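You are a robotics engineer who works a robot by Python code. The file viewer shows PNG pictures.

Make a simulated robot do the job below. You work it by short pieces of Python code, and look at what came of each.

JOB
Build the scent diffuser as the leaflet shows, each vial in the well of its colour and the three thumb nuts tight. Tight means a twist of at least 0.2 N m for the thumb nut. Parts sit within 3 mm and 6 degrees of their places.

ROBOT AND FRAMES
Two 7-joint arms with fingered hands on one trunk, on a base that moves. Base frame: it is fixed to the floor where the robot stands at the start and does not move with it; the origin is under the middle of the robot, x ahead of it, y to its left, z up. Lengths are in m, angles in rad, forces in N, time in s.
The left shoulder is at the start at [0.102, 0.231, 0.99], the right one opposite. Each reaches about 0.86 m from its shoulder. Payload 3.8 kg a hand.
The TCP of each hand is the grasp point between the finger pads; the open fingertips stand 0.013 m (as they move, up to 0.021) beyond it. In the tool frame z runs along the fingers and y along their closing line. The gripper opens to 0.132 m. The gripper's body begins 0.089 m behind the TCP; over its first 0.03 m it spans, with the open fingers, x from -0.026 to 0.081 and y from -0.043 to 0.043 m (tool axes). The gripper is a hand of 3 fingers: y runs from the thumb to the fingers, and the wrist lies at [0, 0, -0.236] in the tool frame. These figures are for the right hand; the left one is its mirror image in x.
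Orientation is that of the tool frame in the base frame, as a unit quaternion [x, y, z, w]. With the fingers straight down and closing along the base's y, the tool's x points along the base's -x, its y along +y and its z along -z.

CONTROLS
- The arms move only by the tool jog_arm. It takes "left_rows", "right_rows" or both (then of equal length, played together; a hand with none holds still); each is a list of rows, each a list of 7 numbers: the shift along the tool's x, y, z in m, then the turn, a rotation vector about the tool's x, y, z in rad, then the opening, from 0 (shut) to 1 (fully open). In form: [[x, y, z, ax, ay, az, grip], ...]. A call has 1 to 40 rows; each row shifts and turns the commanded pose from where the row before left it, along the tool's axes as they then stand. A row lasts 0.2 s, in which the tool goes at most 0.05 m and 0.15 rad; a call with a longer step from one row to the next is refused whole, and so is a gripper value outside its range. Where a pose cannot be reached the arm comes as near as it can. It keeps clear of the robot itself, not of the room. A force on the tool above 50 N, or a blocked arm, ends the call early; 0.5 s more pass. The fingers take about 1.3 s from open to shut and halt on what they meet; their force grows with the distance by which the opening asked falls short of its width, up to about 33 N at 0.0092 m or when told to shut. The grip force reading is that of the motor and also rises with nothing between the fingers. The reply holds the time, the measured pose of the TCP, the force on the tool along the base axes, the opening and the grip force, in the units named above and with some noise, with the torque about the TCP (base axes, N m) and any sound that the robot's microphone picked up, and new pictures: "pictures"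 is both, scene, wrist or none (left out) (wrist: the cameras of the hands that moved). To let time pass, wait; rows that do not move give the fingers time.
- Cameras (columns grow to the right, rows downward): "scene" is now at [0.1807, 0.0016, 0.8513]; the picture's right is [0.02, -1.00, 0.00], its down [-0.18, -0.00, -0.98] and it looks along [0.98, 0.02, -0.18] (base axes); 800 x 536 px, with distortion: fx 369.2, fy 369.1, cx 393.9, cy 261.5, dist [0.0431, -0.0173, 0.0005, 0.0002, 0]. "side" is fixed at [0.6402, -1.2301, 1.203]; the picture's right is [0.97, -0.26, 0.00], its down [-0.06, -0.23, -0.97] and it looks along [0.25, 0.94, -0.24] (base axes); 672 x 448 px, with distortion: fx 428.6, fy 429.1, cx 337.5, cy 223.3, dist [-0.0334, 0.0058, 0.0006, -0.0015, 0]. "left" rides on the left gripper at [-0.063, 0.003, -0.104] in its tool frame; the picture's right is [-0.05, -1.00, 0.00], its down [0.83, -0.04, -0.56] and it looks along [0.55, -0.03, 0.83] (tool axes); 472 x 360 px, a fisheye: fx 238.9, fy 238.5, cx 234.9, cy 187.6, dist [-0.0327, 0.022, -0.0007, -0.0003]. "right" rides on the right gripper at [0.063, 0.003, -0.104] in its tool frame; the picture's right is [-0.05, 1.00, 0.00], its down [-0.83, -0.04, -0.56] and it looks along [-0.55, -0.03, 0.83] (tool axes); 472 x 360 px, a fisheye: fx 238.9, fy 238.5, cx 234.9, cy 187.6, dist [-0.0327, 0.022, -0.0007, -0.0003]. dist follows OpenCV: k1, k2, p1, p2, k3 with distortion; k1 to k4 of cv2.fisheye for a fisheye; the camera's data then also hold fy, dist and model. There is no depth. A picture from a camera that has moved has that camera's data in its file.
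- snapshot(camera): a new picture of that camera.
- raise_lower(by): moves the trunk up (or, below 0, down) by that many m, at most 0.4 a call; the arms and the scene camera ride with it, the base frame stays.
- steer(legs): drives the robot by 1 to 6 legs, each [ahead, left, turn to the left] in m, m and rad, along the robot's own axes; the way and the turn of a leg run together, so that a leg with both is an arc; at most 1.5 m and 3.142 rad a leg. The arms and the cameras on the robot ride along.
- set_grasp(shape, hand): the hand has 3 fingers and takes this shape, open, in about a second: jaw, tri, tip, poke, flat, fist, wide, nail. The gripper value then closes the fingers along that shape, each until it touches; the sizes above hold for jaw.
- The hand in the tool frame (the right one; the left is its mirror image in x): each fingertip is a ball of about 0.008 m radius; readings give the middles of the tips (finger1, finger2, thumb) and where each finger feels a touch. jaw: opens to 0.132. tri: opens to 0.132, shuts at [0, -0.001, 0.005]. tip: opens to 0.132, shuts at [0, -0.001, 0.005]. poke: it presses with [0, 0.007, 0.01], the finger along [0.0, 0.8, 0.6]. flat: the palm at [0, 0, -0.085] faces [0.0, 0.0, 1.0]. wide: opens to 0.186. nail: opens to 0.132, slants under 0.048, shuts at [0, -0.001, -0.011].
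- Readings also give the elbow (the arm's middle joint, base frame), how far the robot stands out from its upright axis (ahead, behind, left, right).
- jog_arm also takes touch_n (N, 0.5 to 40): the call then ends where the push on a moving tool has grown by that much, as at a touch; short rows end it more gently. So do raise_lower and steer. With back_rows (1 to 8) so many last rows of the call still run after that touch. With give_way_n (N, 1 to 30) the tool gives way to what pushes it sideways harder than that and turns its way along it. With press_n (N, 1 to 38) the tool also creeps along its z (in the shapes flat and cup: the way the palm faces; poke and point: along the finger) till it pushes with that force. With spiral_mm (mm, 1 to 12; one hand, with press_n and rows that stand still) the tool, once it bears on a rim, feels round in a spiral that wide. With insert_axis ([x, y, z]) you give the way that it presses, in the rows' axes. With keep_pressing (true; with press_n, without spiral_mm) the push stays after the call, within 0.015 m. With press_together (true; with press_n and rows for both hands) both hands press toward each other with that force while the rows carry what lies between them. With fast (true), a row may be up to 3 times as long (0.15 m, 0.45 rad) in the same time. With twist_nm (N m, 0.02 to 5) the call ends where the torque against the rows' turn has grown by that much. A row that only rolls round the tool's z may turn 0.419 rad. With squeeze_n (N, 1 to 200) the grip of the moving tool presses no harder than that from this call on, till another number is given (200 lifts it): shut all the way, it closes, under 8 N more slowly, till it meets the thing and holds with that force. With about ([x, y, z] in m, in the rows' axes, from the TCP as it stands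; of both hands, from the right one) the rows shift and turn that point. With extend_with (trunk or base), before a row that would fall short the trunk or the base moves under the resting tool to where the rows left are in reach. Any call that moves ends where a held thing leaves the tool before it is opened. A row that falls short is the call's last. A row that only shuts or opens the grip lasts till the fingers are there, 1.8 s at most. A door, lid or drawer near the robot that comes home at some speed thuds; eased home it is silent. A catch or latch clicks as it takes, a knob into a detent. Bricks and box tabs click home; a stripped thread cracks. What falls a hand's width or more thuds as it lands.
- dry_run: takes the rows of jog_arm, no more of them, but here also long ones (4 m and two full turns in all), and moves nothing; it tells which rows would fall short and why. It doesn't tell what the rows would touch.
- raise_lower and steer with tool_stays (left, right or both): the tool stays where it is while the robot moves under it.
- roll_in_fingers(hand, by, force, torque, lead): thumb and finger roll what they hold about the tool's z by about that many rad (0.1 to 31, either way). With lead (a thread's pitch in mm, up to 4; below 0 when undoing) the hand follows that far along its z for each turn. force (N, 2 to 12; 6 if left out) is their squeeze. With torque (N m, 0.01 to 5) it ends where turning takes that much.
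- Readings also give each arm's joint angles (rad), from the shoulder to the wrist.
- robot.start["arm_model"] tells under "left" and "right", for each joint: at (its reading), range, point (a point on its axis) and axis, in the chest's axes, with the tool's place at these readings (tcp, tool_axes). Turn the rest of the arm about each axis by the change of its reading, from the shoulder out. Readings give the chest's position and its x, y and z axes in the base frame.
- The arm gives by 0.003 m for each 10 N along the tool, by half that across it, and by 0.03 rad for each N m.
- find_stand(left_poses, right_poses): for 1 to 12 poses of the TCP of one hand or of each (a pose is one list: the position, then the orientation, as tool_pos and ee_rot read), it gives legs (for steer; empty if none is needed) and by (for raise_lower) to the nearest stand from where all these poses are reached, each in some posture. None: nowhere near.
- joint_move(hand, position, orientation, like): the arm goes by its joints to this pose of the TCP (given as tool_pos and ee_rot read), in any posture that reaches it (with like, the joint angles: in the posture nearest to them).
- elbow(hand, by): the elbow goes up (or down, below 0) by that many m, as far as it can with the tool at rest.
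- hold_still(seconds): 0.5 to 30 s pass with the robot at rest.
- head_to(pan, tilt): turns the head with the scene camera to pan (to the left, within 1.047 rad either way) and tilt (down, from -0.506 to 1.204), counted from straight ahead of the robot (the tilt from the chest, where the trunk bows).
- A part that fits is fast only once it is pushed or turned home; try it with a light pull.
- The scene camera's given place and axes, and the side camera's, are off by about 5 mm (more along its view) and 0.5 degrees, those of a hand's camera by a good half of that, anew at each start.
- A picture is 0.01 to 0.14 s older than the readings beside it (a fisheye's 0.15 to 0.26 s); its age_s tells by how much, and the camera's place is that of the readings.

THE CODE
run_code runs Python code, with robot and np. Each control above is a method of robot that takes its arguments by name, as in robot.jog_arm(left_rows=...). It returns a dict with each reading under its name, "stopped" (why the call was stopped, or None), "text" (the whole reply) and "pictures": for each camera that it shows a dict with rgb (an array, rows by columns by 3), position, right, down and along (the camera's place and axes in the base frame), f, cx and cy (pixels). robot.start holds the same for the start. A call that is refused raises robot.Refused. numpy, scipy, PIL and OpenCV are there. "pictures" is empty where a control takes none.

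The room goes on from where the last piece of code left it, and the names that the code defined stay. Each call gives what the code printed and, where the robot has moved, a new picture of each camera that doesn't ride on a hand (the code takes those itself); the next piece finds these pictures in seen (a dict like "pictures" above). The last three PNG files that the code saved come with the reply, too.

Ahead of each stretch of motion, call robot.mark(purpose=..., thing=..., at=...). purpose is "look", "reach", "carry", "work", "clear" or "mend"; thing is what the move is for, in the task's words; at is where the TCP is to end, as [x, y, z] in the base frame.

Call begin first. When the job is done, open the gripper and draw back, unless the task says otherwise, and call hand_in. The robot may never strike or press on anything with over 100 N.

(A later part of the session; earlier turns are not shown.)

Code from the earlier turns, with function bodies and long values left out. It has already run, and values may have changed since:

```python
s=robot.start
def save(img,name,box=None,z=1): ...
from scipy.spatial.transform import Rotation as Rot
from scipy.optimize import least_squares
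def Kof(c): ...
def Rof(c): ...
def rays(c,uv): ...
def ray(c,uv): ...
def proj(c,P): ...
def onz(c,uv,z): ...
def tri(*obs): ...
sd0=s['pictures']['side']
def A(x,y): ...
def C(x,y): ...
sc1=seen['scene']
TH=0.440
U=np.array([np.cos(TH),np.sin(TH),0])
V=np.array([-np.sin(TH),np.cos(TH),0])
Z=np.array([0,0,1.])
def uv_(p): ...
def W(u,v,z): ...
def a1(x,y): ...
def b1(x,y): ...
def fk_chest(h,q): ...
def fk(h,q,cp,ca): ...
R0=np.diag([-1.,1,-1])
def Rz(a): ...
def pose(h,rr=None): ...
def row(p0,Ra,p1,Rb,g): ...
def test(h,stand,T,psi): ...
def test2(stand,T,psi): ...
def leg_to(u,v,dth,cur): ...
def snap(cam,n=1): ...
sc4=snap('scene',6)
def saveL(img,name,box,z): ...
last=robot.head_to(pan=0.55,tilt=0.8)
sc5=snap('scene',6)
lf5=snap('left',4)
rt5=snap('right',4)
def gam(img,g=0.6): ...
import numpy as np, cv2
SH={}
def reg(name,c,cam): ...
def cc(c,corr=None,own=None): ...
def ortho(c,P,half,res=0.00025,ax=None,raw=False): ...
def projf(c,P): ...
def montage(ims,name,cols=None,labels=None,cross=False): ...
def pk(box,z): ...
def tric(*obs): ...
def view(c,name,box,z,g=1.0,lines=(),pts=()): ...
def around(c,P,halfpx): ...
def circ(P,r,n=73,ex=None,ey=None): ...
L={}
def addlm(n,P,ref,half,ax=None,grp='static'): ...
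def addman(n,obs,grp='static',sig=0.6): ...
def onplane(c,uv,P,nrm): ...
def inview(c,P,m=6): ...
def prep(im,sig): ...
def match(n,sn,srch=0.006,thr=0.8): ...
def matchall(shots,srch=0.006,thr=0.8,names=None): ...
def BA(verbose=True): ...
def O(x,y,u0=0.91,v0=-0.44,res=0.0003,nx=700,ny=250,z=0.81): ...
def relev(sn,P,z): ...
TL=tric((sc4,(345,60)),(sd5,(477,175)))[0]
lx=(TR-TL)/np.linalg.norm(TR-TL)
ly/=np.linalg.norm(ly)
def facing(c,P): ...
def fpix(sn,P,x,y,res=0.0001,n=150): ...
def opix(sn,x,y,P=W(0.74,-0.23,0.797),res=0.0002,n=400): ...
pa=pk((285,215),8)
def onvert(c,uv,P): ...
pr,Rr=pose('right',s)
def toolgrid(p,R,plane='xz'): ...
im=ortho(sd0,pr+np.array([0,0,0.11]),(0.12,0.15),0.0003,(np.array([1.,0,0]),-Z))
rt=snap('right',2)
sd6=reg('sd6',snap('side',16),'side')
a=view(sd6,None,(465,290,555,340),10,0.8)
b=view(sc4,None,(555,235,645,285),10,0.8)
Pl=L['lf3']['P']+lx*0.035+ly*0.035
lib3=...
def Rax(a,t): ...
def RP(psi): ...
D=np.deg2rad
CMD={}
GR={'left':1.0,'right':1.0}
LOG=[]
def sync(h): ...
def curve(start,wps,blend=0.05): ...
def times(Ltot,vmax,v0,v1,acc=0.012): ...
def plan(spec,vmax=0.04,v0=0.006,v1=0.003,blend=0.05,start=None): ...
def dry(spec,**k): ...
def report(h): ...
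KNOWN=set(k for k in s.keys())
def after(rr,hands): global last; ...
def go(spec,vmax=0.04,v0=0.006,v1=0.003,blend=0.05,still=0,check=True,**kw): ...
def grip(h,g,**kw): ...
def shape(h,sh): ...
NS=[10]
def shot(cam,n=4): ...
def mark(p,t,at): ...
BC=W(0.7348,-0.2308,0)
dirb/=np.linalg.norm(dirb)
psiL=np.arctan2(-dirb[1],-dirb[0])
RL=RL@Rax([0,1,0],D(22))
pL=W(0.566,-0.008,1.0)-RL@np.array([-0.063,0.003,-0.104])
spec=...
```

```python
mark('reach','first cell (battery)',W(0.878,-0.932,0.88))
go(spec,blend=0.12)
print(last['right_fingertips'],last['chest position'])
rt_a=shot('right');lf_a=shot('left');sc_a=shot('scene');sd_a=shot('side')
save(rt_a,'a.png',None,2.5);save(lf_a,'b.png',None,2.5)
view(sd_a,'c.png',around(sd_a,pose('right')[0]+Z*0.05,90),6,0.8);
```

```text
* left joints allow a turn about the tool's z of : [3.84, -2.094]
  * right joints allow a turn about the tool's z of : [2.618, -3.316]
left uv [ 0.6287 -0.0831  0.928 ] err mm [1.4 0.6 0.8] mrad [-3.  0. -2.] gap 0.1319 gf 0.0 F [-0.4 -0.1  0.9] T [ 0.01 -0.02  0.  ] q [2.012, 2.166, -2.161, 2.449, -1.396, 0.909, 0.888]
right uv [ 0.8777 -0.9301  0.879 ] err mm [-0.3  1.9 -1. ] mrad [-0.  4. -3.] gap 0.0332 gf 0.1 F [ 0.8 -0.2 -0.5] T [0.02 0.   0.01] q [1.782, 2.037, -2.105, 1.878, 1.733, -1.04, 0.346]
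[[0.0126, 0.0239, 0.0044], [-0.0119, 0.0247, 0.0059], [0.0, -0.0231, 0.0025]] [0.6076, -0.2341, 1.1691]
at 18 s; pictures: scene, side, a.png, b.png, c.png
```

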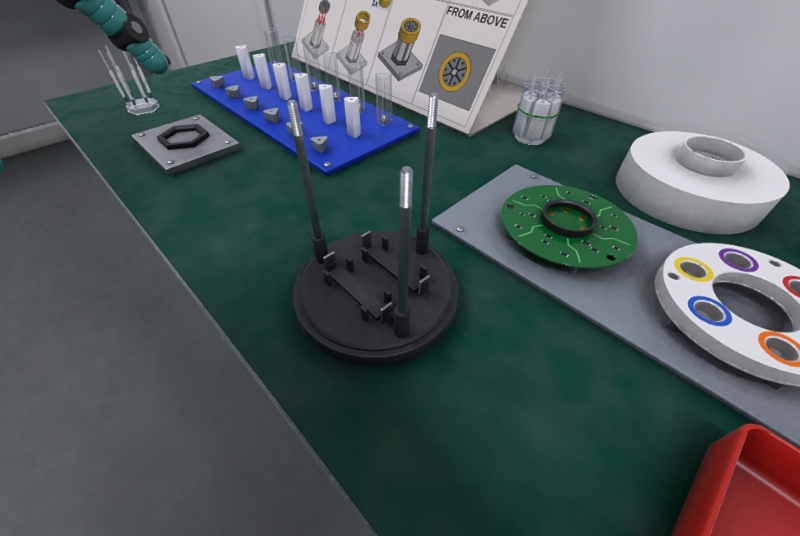

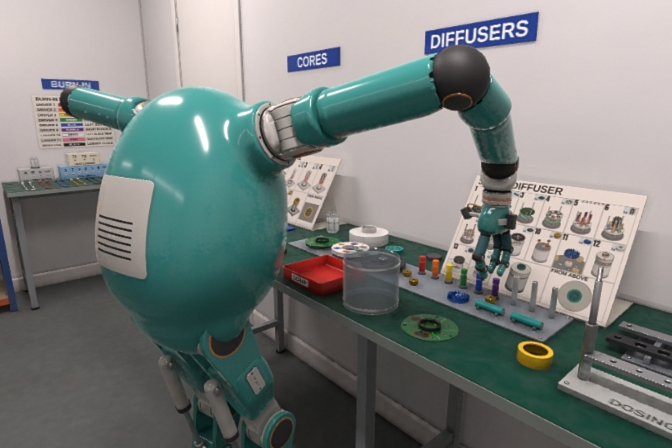

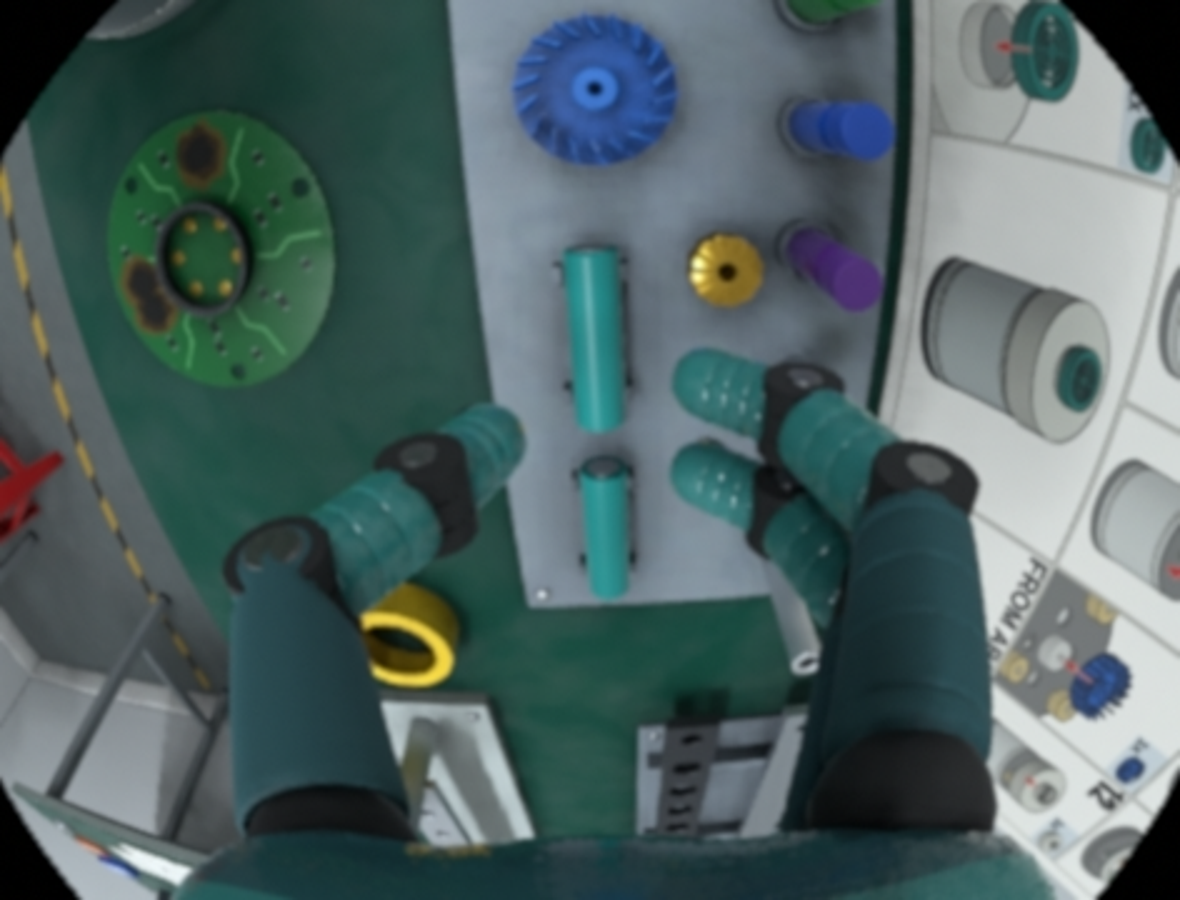

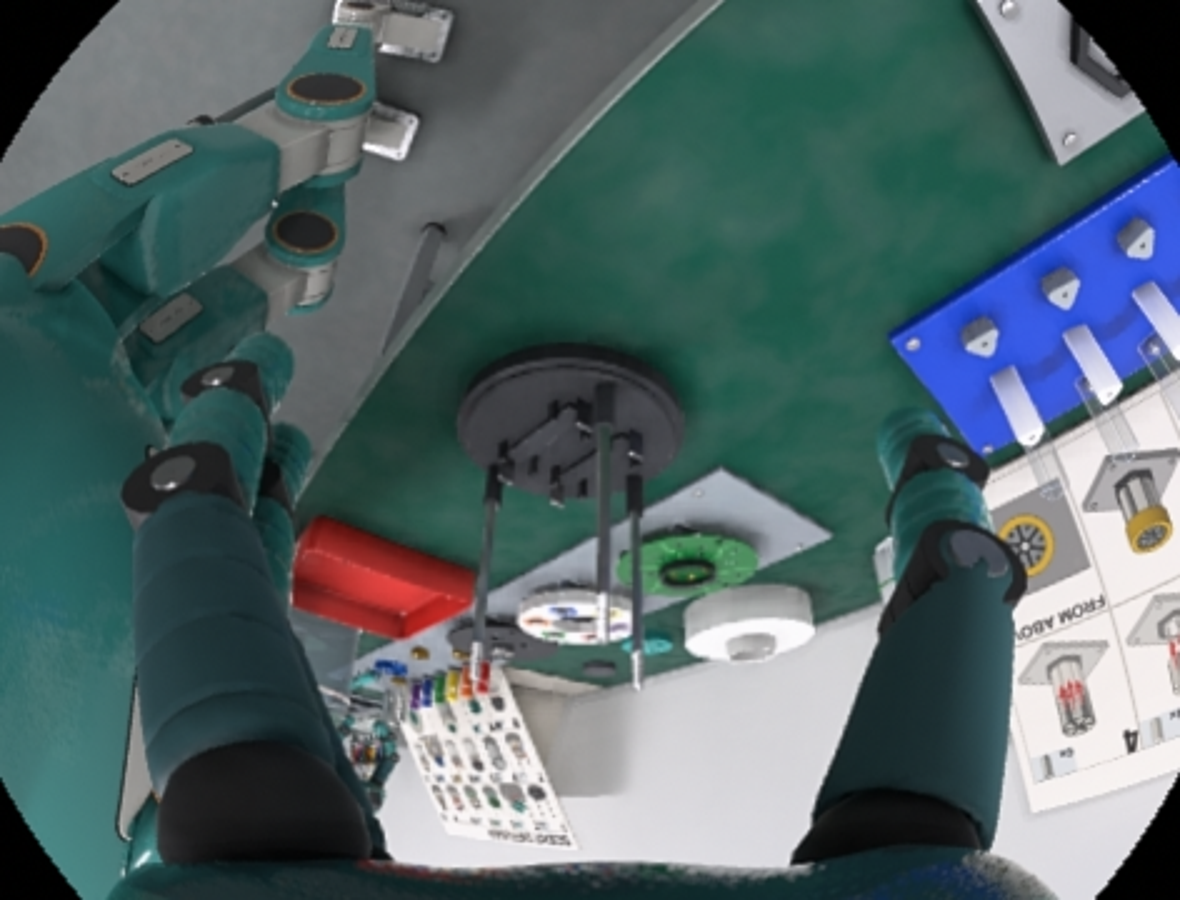

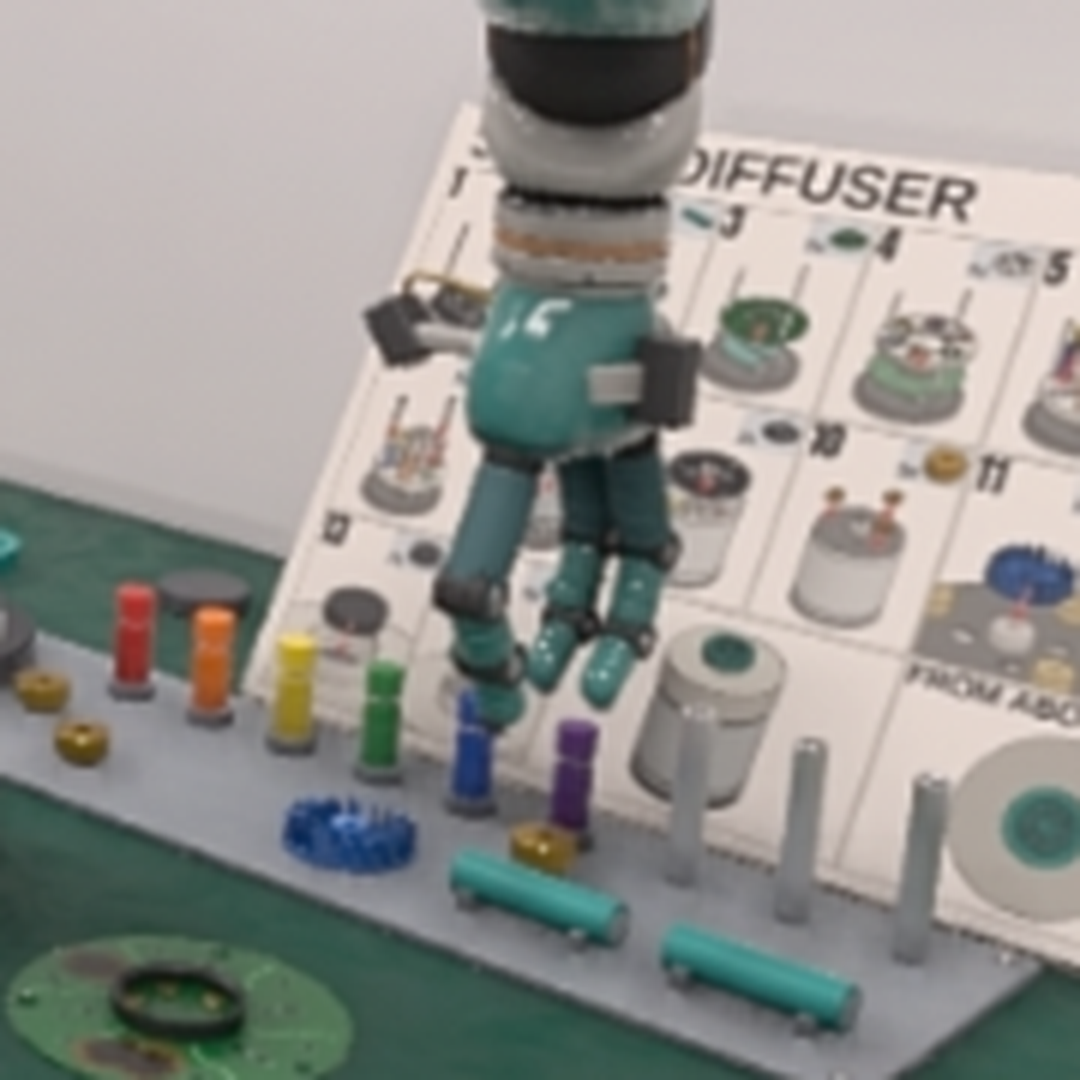

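```python
KNOWN|={'left joints allow a turn about the tool\'s z of ','right joints allow a turn about the tool\'s z of '}
pr_=pk((0,0),2.5)
# more landmarks, seen from close by
for i,(a,b) in enumerate([(0.04,0.25),(0.11,0.25),(0.215,0.215),(0.215,0.265),(0.35,0.245),(0.31,0.17)]): addlm('lfb%d'%i,TL+lx*a+ly*b,rt_a['name'],0.022,ax=(lx,ly))
addlm('nut3',onz(cc(rt_a),pr_(727,271),0.7997),rt_a['name'],0.009,grp='nut3')
addlm('imp',onz(cc(rt_a),pr_(595,88),0.797),rt_a['name'],0.008,grp='imp')
for i,p in enumerate([(200,155),(150,295),(285,205),(255,335)]): addlm('bad%d'%i,onz(cc(rt_a),pr_(*p),0.783),rt_a['name'],0.016)
addlm('hexs',onz(cc(sc5),(171,163),0.787),'sc5',0.012);addlm('hexs2',onz(cc(sc5),(229,146),0.787),'sc5',0.012)
for it in range(2):
    matchall([k for k in SH if k not in('sd0',)],0.005,0.8);BA(it==1)
def tooln(c,uv,h,x):
    p,R=c['tool'][h];return R.T@(onplane(c,uv,p+R[:,0]*x,R[:,0])-p)
for n,px,x in [('thumb pip',(272,546),0.013),('thumb dip',(421,455),0.012),('thumb base',(330,822),0.0),('f1 pip',(929,467),0.024),('f1 dip',(802,378),0.023),('f1 base',(902,800),0.012),('thumb tip',(492,435),0),('f1 tip',(705,381),0.0126),('f2 tip',(702,472),-0.0119)]:
    print(n,tooln(rt_a,pr_(*px),'right',x))
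rt5['tool']={h:pose(h,LOG[0]) for h in('left','right')}
montage([gam(ortho(c,W(0.875,-0.975,0.7945),(0.10,0.025),0.00015),0.8) for c in (rt_a,sc4,sd6)],'a.png',1,None,True)
```

```text
sc0 10; sc1 18; sc2 26; sc3 8; sc4 4; sc5 5; lf5 22; rt5 25; sd5 14; sd6 14; rt11 1; lf12 0; sc13 17; sd14 10; 
sc0 10; sc1 19; sc2 26; sc3 8; sc4 4; sc5 5; lf5 22; rt5 26; sd5 14; sd6 14; rt11 1; lf12 0; sc13 17; sd14 10; 
scene [-2.1 -0.2 -3.3 -1.   6.4  3.8] +- [0.5 0.7 0.4 0.7 0.7 0.8]
side [-0.1 -2.3 -2.3 -0.5  2.3 -0. ] +- [2.2 2.8 2.7 2.1 2.1 2.2]
left [-2.2 -0.2  2.1  0.  -0.9  3.3] +- [0.9 1.2 1.3 3.  2.1 1.7]
right [ 0.8 -0.5 -2.7  1.6 -2.6  1.2] +- [0.7 0.8 0.8 1.8 1.4 1.2]
sc1 19 med 0.06 max 0.4 [ 0.  -0.1  0.   0.1  0.2  0.3]
sc2 29 med 0.11 max 0.2 [ 0.1  0.   0.  -0.   0.  -0. ]
sc3 8 med 0.12 max 0.2 [ 0.  0. -0. -0.  0. -0.]
sc4 33 med 0.09 max 0.3 [-0.1  0.2  0.  -0.2 -0.2 -0. ]
sc5 20 med 0.05 max 0.2 [-0.  -0.1 -0.1 -0.  -0.1 -0. ]
lf5 25 med 0.08 max 0.2 [-0.  -0.   0.   0.  -0.   0.1]
rt5 29 med 0.22 max 1.3 [-0.  -0.1  0.   0.4 -0.6  0.3]
sd5 14 med 0.02 max 0.1 [-0.  0. -0. -0. -0.  0.]
sd6 14 med 0.02 max 0.1 [-0.  0. -0. -0.  0.  0.]
rt11 7 med 0.14 max 0.4 [ 0.   0.1 -0.  -0.3  0.4 -0.2]
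sc13 17 med 0.04 max 0.1 [-0.  -0.1  0.1  0.  -0.  -0.2]
sd14 10 med 0.02 max 0.1 [ 0. -0.  0.  0.  0. -0.]
thumb pip [ 0.013  -0.0473 -0.0461]
thumb dip [ 0.012  -0.0288 -0.0204]
thumb base [-0.     -0.0305 -0.0829]
f1 pip [ 0.024   0.0471 -0.0481]
f1 dip [ 0.023   0.0378 -0.0184]
f1 base [ 0.012   0.0312 -0.087 ]
thumb tip [ 0.     -0.0212  0.0063]
f1 tip [0.0126 0.0248 0.0029]
f2 tip [-0.0119  0.0257  0.0057]
at 18 s; pictures: a.png
```

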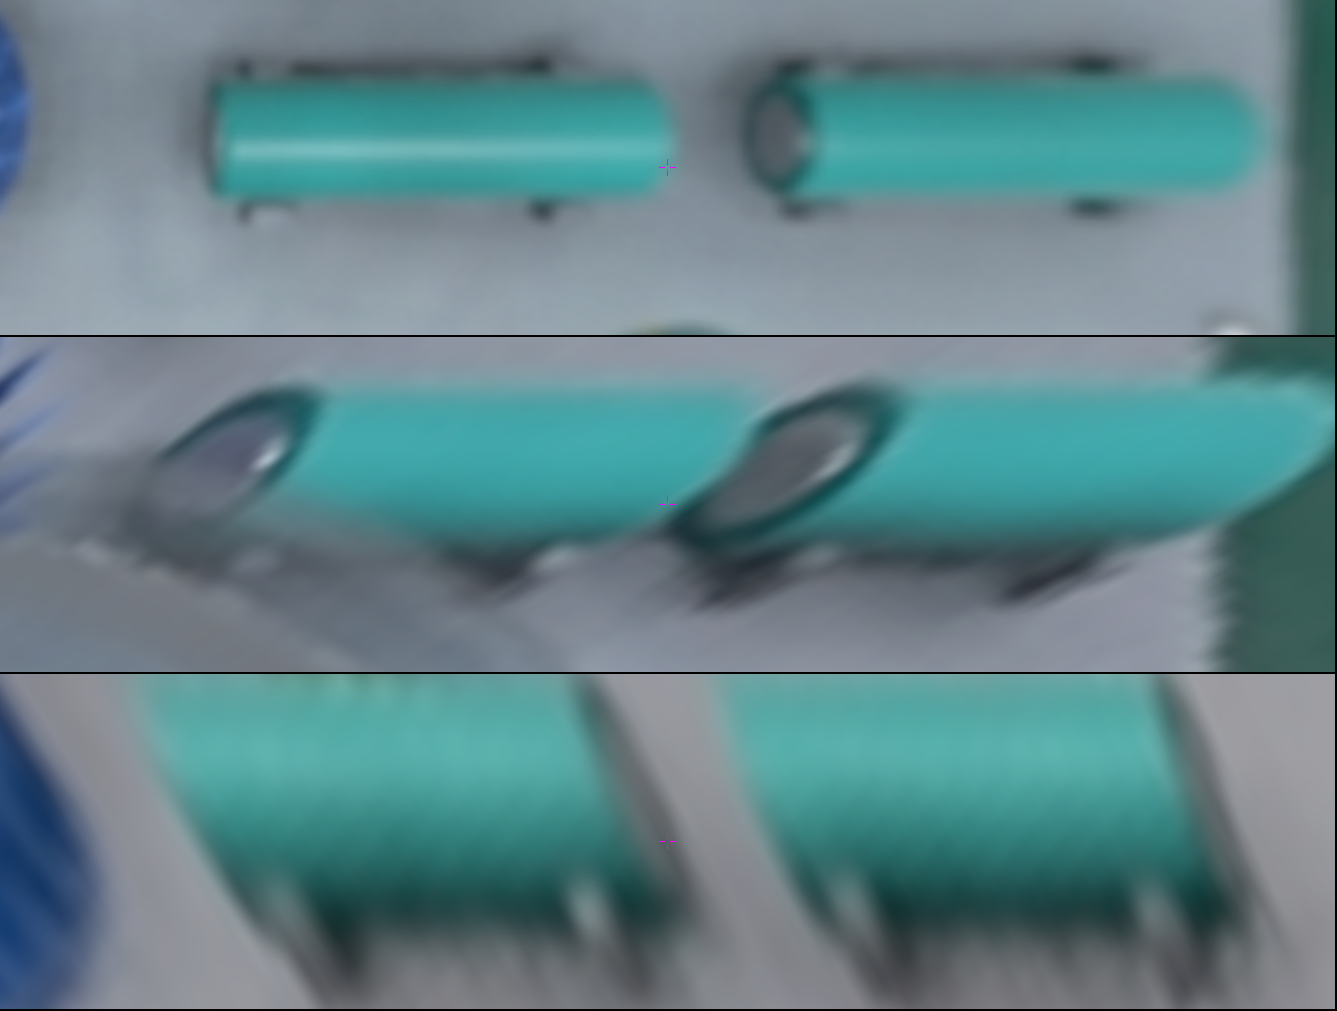

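```python
def opx(c,P,x,y,res,nx,ny): return projf(cc(c),P-V*(x-nx)*res-U*(y-ny)*res)[0]
Pb=W(0.875,-0.975,0.7945)
pS=pk((465,290),10);p4b=pk((555,235),10)
print(tric((rt_a,opx(rt_a,Pb,215,139,.00015,667,167)),(sc4,p4b(146,888-502))))
b1L=tric((rt_a,opx(rt_a,Pb,215,139,.00015,667,167)),(sc4,p4b(146,888-502)))[0]
b2L,e=tric((rt_a,opx(rt_a,Pb,779,135,.00015,667,167)),(sc4,p4b(535,737-502)));print(uv_(b1L),uv_(b2L),e)
b1R,e=tric((rt_a,opx(rt_a,Pb,652,138,.00015,667,167)),(sd6,pS(381,222)));print(uv_(b1R),e)
b2R,e=tric((rt_a,opx(rt_a,Pb,1218,135,.00015,667,167)),(sd6,pS(765,359)));print(uv_(b2R),e)
ims=[];lab=[]
for sn in(lf_a['name'],sc_a['name']):
    for k in 'ABC':
        P=L['rod'+k]['P'];ims.append(ortho(SH[sn],P,0.015,0.0001,facing(SH[sn],P)));lab.append(k+sn)
montage(ims,'a.png',3,lab,True)
view(lf_a,'b.png',(170,120,340,290),7,0.7,lines=[circ(BC+Z*0.799,0.059),circ(BC+Z*0.796,0.065)]+[circ(L['rod'+k]['P']*[1,1,0]+Z*0.8243,0.005) for k in 'ABC'],pts=[L[k]['P'] for k in('scr_fl','scr_bl','chA','chB','chC')]);
```

```text
(array([ 1.182 , -0.4455,  0.7963]), [[0.5, -0.4], [0.4, 0.0]])
[ 0.8796 -0.9065  0.7963] [ 0.8797 -0.9912  0.7956] [[-0.1, 0.1], [-0.1, 0.0]]
[ 0.8793 -0.9717  0.7961] [[-0.1, -0.2], [0.1, -0.0]]
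[ 0.8798 -1.056   0.7961] [[-0.0, -0.0], [0.0, -0.0]]
at 18 s; pictures: a.png, b.png
```

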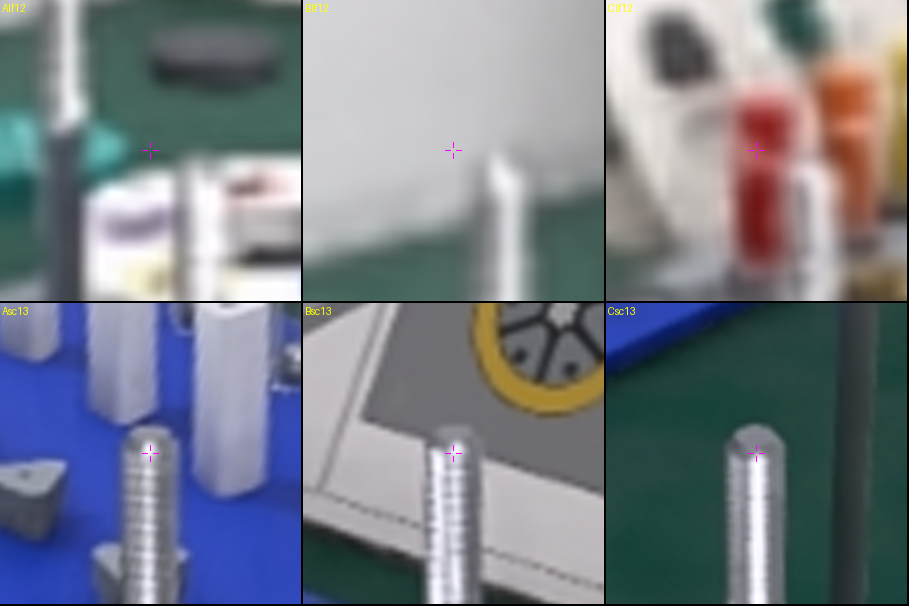

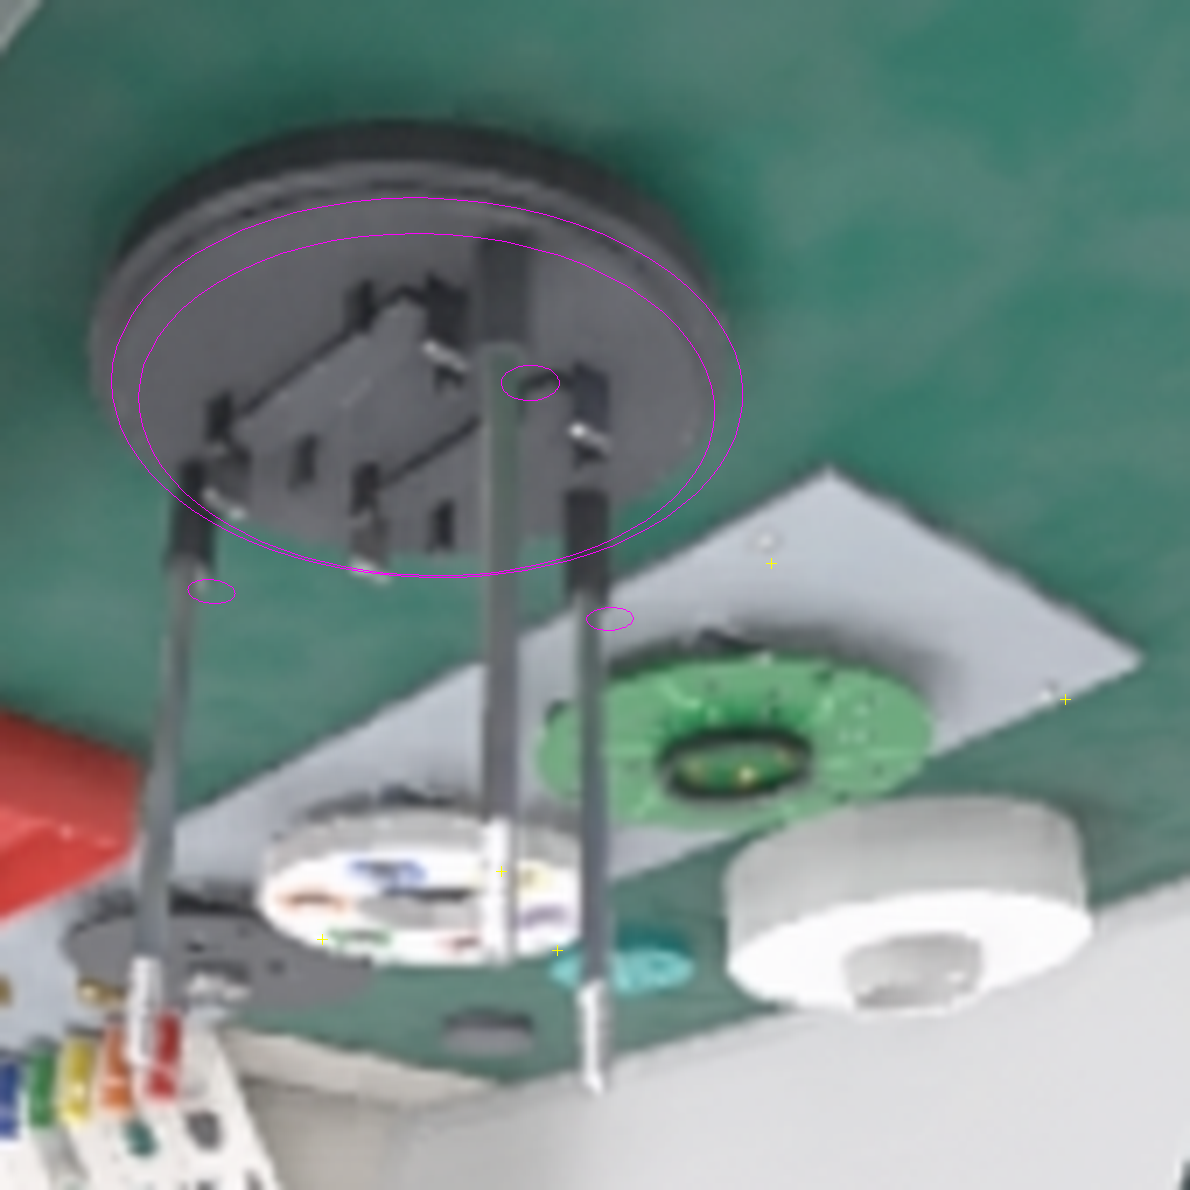

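```python
lf_b=shot('left');rt_b=shot('right')
for a,b in((lf_a,lf_b),(rt_a,rt_b)):
    print(a['position'],b['position'],a['along'],b['along'],a['age_s'],b['age_s'],np.abs(a['rgb'].astype(float)-b['rgb']).mean())
view(lf_b,'b.png',(170,120,340,290),7,0.7,lines=[circ(BC+Z*0.799,0.059),circ(BC+Z*0.796,0.065)]+[circ(L['rod'+k]['P']*[1,1,0]+Z*0.8243,0.005) for k in 'ABC'],pts=[L[k]['P'] for k in('scr_fl','scr_bl','chA','chB','chC')]);
for h,c in(('left',lf_b),('right',rt_b),('left',lf5),('right',rt5)):
    p,R=c['tool'][h] if c in(lf_b,rt_b) else (None,None)
    if p is not None: print(R.T@(c['position']-p),R.T@c['along'],R.T@c['right'])
```

```text
[0.5153 0.2332 1.0004] [0.5153 0.2332 1.0004] [ 0.746  -0.3579 -0.5616] [ 0.746  -0.3579 -0.5616] 0.216 0.216 2.4409290646578783
[ 1.1664 -0.4091  0.9838] [ 1.1664 -0.4091  0.9838] [ 0.2061 -0.5163 -0.8312] [ 0.2061 -0.5163 -0.8312] 0.188 0.188 2.4278601694915256
[-0.0631  0.0056 -0.1038] [ 0.5546 -0.0315  0.8315] [-0.0527 -0.9986 -0.0027]
Traceback (most recent call last):
  File "code26", line 7, in <module>
    p,R=c['tool'][h] if c in(lf_b,rt_b) else (None,None)
                        ^^^^^^^^^^^^^^^
ValueError: The truth value of an array with more than one element is ambiguous. Use a.any() or a.all()
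at 18 s; pictures: b.png
```

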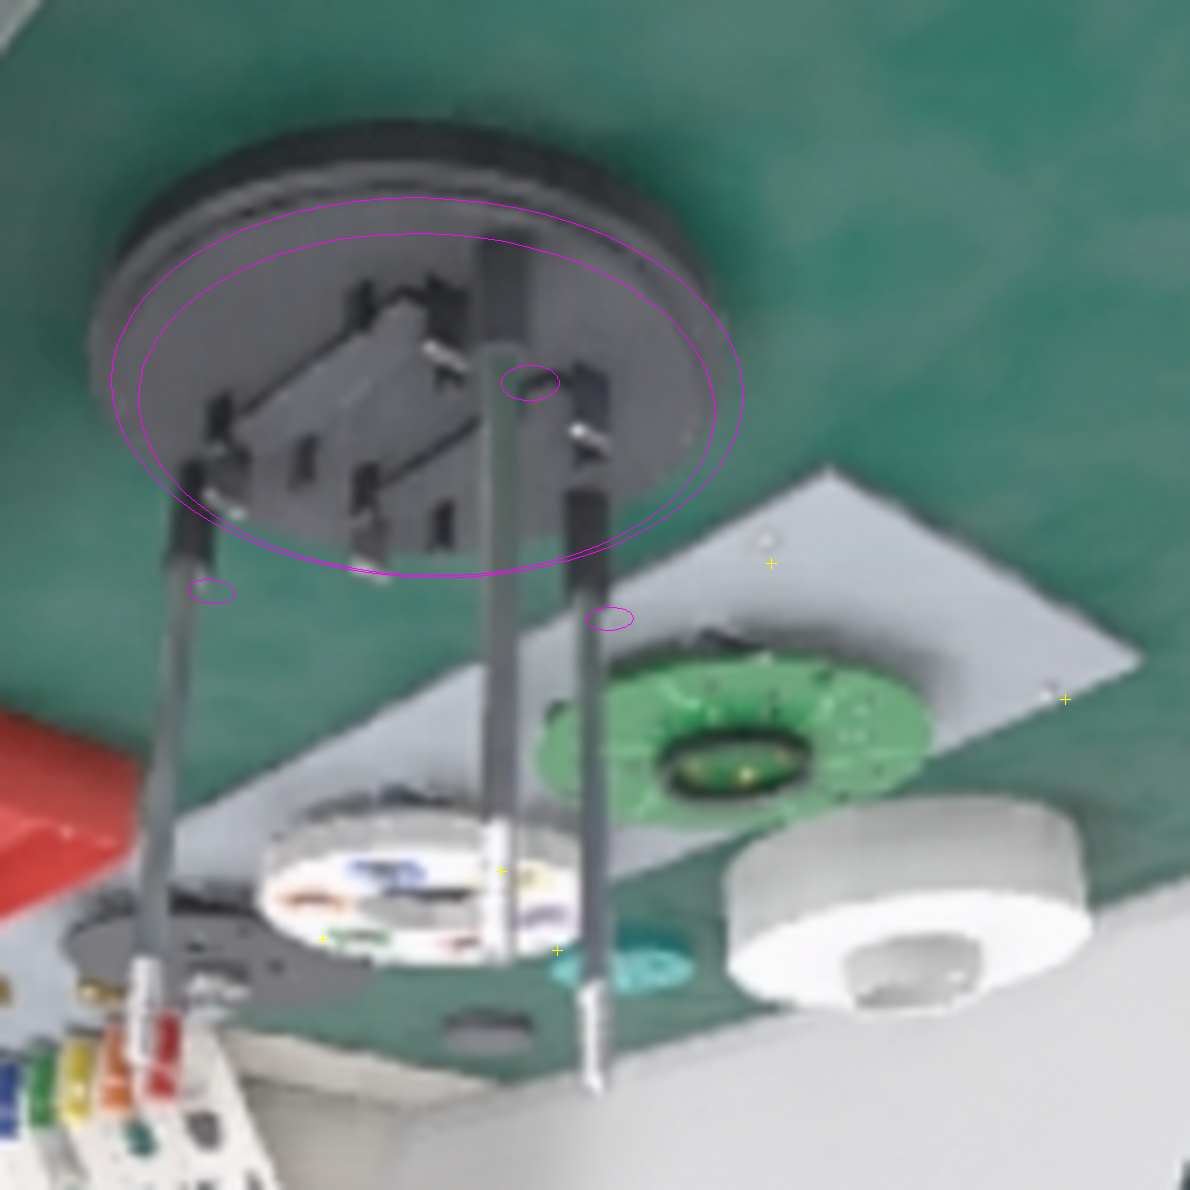

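```python
def settle(t=0.5,hands=()):
    after(robot.hold_still(seconds=t),hands)
settle(0.6,['left','right']);print(last['chest position'])
lf_c=shot('left');rt_c=shot('right');sc_c=shot('scene')
for h,c in(('left',lf_c),('right',rt_c)):
    p,R=c['tool'][h];print(R.T@(c['position']-p),R.T@c['along'],R.T@c['right'])
print(lf_c['position'],rt_c['position'],np.abs(rt_c['rgb'].astype(float)-rt_b['rgb']).mean())
view(lf_c,'b.png',(170,120,340,290),7,0.7,lines=[circ(BC+Z*0.799,0.059),circ(BC+Z*0.796,0.065)]+[circ(L['rod'+k]['P']*[1,1,0]+Z*0.8243,0.005) for k in 'ABC'],pts=[L[k]['P'] for k in('scr_fl','scr_bl','chA','chB','chC')]);
```

```text
* left_mean force : [0.14, 0.03, 0.12]
  * right_mean force : [0.14, -0.21, -0.04]
left uv [ 0.6286 -0.0832  0.928 ] err mm [1.4 0.6 0.8] mrad [-0.  1. -2.] gap 0.1319 gf 0.0 F [-0.9  0.1  0. ] T [ 0.   -0.02  0.02] q [2.012, 2.166, -2.161, 2.449, -1.396, 0.911, 0.888]
right uv [ 0.8776 -0.9303  0.8788] err mm [-0.4  1.7 -1.2] mrad [-0.  4. -1.] gap 0.0343 gf 0.1 F [-0.8 -0.2 -0.2] T [ 0.04 -0.01  0.01] q [1.782, 2.037, -2.105, 1.88, 1.733, -1.038, 0.344]
[0.6076, -0.2341, 1.1691]
[-0.0633  0.0052 -0.1037] [ 0.5557 -0.0292  0.8309] [-0.0515 -0.9986 -0.0006]
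[ 0.0632  0.0027 -0.1048] [-0.5549 -0.0281  0.8314] [-0.0501  0.9987  0.0003]
[0.5155 0.2333 1.0005] [ 1.1663 -0.4093  0.9836] 4.829335373509102
at 19 s; pictures: scene, side, b.png
```

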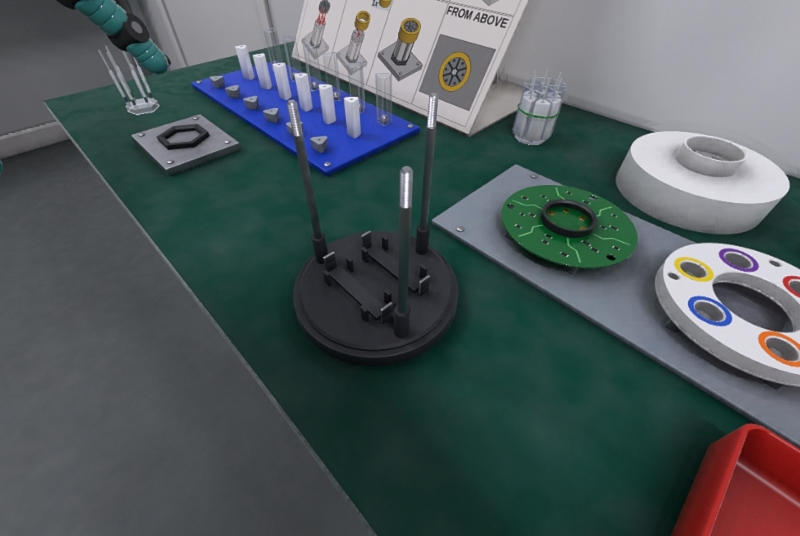

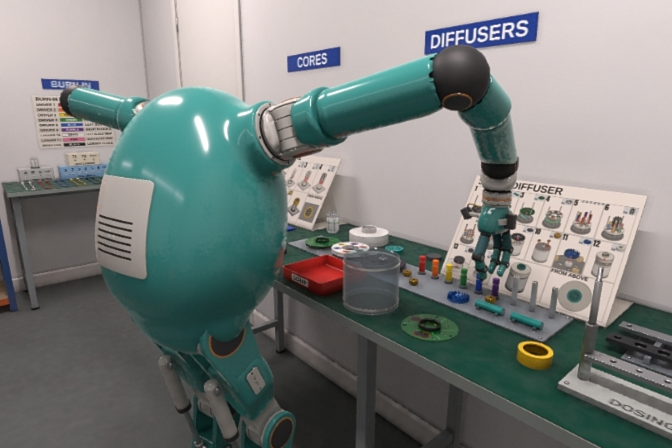

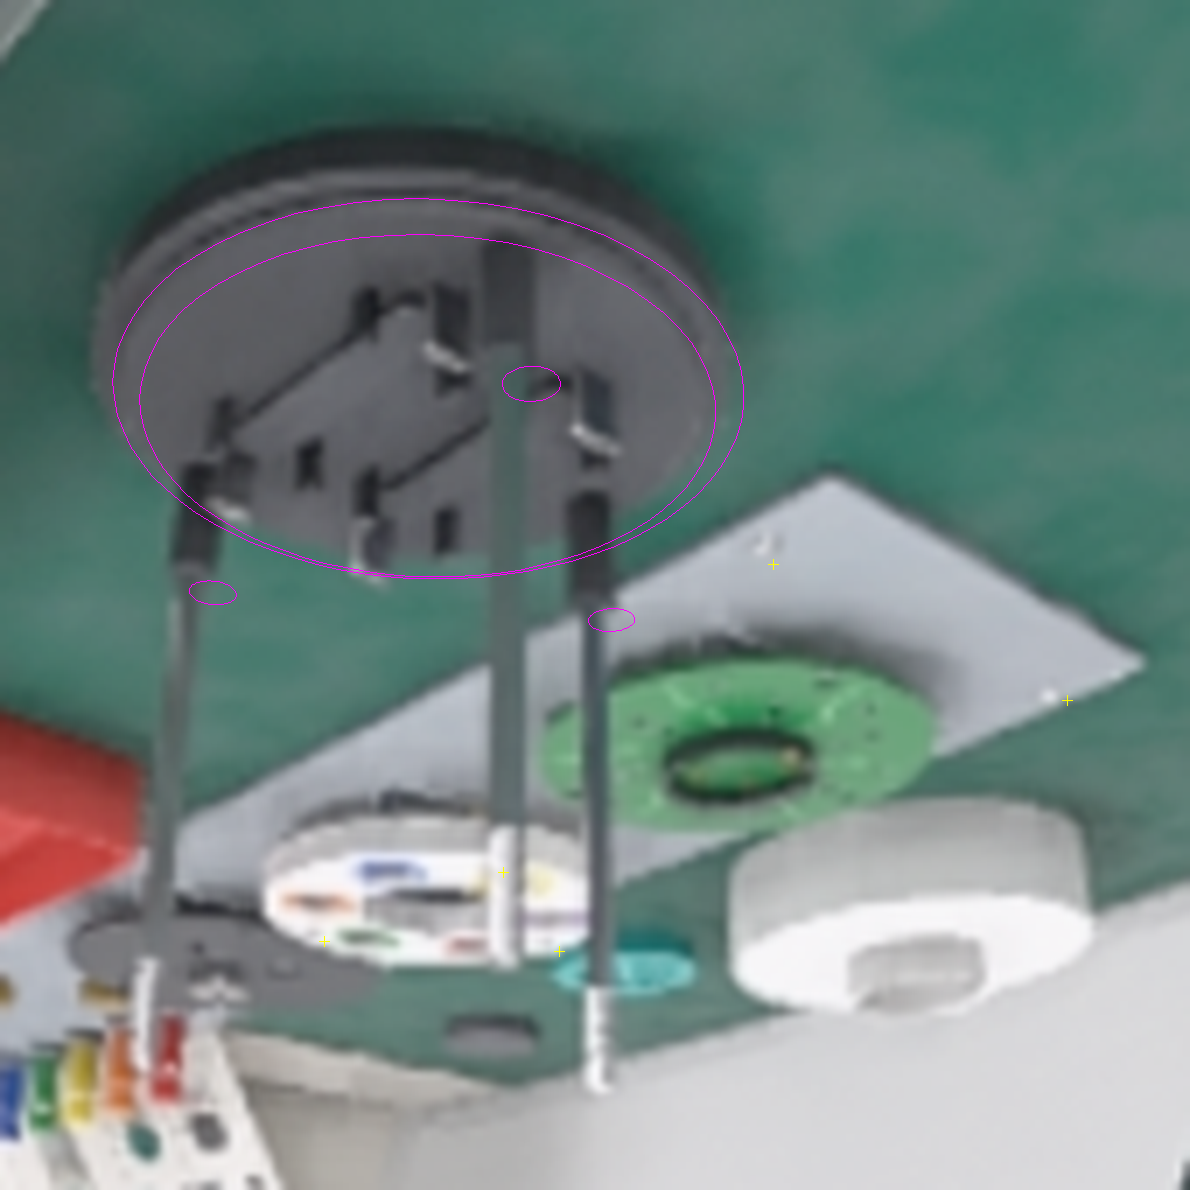

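```python
KNOWN|={'left_mean force ','right_mean force ','left_mean force','right_mean force'}
for c,h,p,q in((lf5,'left',[0.8389,0.1408,1.1106],[-0.346,0.938,0,0]),(rt5,'right',[0.9658,-0.1351,1.1018],[-0.345,0.938,0,0])):
    R=Rot.from_quat(q).as_matrix();print(h,R.T@(c['position']-p),R.T@c['along'],R.T@c['right'])
for h in('left','right'):
    p,R,pts=fk(h,last[h+'_joint angles'],np.array(last['chest position']),last['chest axes']);print(h,'fk-read',p-pose(h)[0],Rot.from_matrix(R@pose(h)[1].T).as_rotvec())
for k in('lf12','rt11',lf_b['name'],rt_b['name'],'sc13'):
    if k=='rt11': continue
    SH.pop(k,None)
    for l in L.values(): l['obs'].pop(k,None)
rt_a['ownsig']=[.002]*3+[.004]*3
pq=pk((170,120),7)
pts3=[L['rodA']['P'],L['rodB']['P'],L['rodC']['P']]+[L['rod'+k]['P']*[1,1,0]+Z*0.8243 for k in 'ABC']+[L['scr_bl']['P'],L['w_blu']['P'],L['w_ora']['P'],L['w_grn']['P'],L['w_red']['P'],L['bluescr']['P']]
pix=[pq(507,950),pq(597,1080),pq(142,1056),pq(508,355),pq(589,603),pq(193,573),pq(1049,696),pq(391,872),pq(315,902),pq(366,938),pq(470,946),pr_(912,344)]
def fitpose(c,pts3,pix):
    f=lambda x:(projf(cc(c,None,x),np.array(pts3))-np.array(pix)).ravel()
    o=least_squares(f,np.zeros(6),x_scale=0.001,loss='soft_l1',f_scale=0.5);return o.x,f(o.x).reshape(-1,2)
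x,e=fitpose(lf_c,pts3,pix);print(x*1000,e.round(1).T)
k=cc(lf_c,None,x);p,R=lf_c['tool']['left'];print('world shift',uv_(k['position']-lf_c['position']),'cam in tool',R.T@(k['position']-p))
matchall([rt_c['name'],sc_c['name']],0.006,0.8)
print([n for n,l in L.items() if rt_c['name'] in l['obs']])
```

```text
left [-0.0634  0.002  -0.1041] [ 0.5553 -0.0283  0.8312] [-0.0503 -0.9987 -0.0005]
right [ 0.0609  0.0027 -0.1054] [-0.5543 -0.0283  0.8319] [-0.0524  0.9986 -0.001 ]
left fk-read [ 0.0005 -0.0005 -0.0013] [-0.0008  0.0007  0.0006]
right fk-read [ 0.0017 -0.0006 -0.0005] [0.0009 0.0012 0.0011]
[ 2.9024  2.9835 -1.5991 -0.6089  4.0791 -6.078 ] [[-0.4  0.   0.2 -0.   0.1 -0.  -0.  -0.5 -0.  -0.6  0.4  1.5]
 [-0.6 -0.1 -0.2  1.7  0.4  0.4 -0.4  0.1 -0.1 -0.   0.1 -0.2]]
world shift [ 0.0019 -0.0011  0.002 ] cam in tool [-0.0607  0.0043 -0.1048]
rt18 12; sc19 17; 
['lf8', 'lfb1', 'lfb2', 'lfb3', 'lfb4', 'lfb5', 'nut3', 'imp', 'bad0', 'bad1', 'bad2', 'bad3']
at 19 s; pictures: none, as the robot has not moved
```

```python
sn=lf_c['name']
for k,p in zip('ABC',pix[:3]): L['rod'+k]['obs'][sn]=np.array(p)
for k,p,q in zip('ABC',pix[3:6],[(265,182),(1108,117),(937,772)]): addman('col'+k,{'sc5':pa(*q),sn:p},grp='base',sig=0.4)
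for k,p in zip(['scr_bl','w_blu','w_ora','w_grn','w_red','bluescr','hexs','hexs2'],pix[6:]+[pr_(1069,139),pr_(1008,8)]):
    if k.startswith('hex'): continue
    L[k]['obs'][sn]=np.array(p)
print(projf(cc(lf_c),np.array([L['hexs']['P'],L['hexs2']['P']]))*2.5)
BA(14)
for n,l in L.items():
    if sn in l['obs']: print(n,uv_(l['P']),(projf(cc(lf_c),l['P'])[0]-l['obs'][sn]).round(1))
view(lf_c,'a.png',(330,0,472,200),6,0.8,pts=[L[k]['P'] for k in('hexs','hexs2','bluescr')])
view(sc5,'b.png',(120,90,430,185),5,0.8,pts=[L[k]['P'] for k in('hexs','hexs2','bluescr')]);
```

```text
[[1022.7588   11.2244]
 [1063.9042  148.1508]]
scene [-1.8  1.2 -3.1 -1.   6.2  3.1] +- [0.4 0.6 0.4 0.7 0.7 0.7]
side [-0.1 -2.5 -1.1 -1.4  1.9  0.3] +- [2.2 2.8 2.7 2.  2.1 2.2]
left [-0.8  1.7  4.  -0.5  0.6  0.1] +- [0.7 0.9 1.  1.8 1.7 1.4]
right [ 0.2 -1.3 -2.3  2.2 -1.3  0.7] +- [0.7 0.7 0.7 1.8 1.4 1.2]
sc1 19 med 0.09 max 0.4 [ 0.1 -0.2  0.1  0.2  0.4  0.3]
sc2 29 med 0.12 max 0.3 [ 0.1  0.1 -0.1 -0.1  0.   0.1]
sc3 8 med 0.17 max 0.2 [-0.   0.2 -0.2 -0.4 -0.  -0. ]
sc4 33 med 0.08 max 0.4 [ 0.  -0.   0.2  0.1 -0.1  0.1]
sc5 23 med 0.08 max 0.3 [-0.1  0.  -0.  -0.1 -0.3 -0.1]
lf5 25 med 0.11 max 0.5 [-0.3 -0.4  0.1  1.4 -1.4  0. ]
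rt5 29 med 0.18 max 1.4 [ 0.  -0.2  0.1  0.7 -0.6 -0. ]
sd5 14 med 0.02 max 0.1 [-0.  0. -0. -0. -0.  0.]
sd6 14 med 0.02 max 0.1 [ 0.  0. -0. -0.  0. -0.]
rt11 12 med 0.09 max 0.3 [ 0.2  0.5  0.1  0.9 -0.6 -0.5]
sd14 10 med 0.02 max 0.1 [ 0. -0.  0.  0.  0. -0.]
lf17 12 med 0.33 max 0.9 [ 0.3  0.5 -0.1 -1.5  1.5 -0. ]
rt18 12 med 0.06 max 0.3 [-0.   0.2 -0.1 -0.7  0.5  0.1]
sc19 17 med 0.06 max 0.1 [-0.2  0.   0.1 -0.1 -0.3 -0.3]
w_red [ 0.9466 -0.4591  0.8103] [0.9 0.1]
w_grn [ 0.9118 -0.4798  0.81  ] [-0.1 -0. ]
w_ora [ 0.8758 -0.4594  0.8102] [0.4 0. ]
w_blu [ 0.8758 -0.4187  0.8103] [-0.1  0.1]
scr_bl [ 0.974  -0.2293  0.7861] [-0.1 -0.3]
bluescr [ 0.8182 -0.0512  0.7886] [0.2 0.3]
rodA [ 0.7175 -0.1823  0.9272] [-0.3 -0. ]
rodB [ 0.7852 -0.2328  0.9273] [0.1 0.3]
rodC [ 0.715  -0.2798  0.9276] [0.  0.4]
colA [ 0.7175 -0.1813  0.8227] [0.4 0.4]
colB [ 0.7854 -0.2329  0.8233] [0.1 0.1]
colC [ 0.7151 -0.2794  0.8229] [-0. -0.]
at 19 s; pictures: a.png, b.png
```

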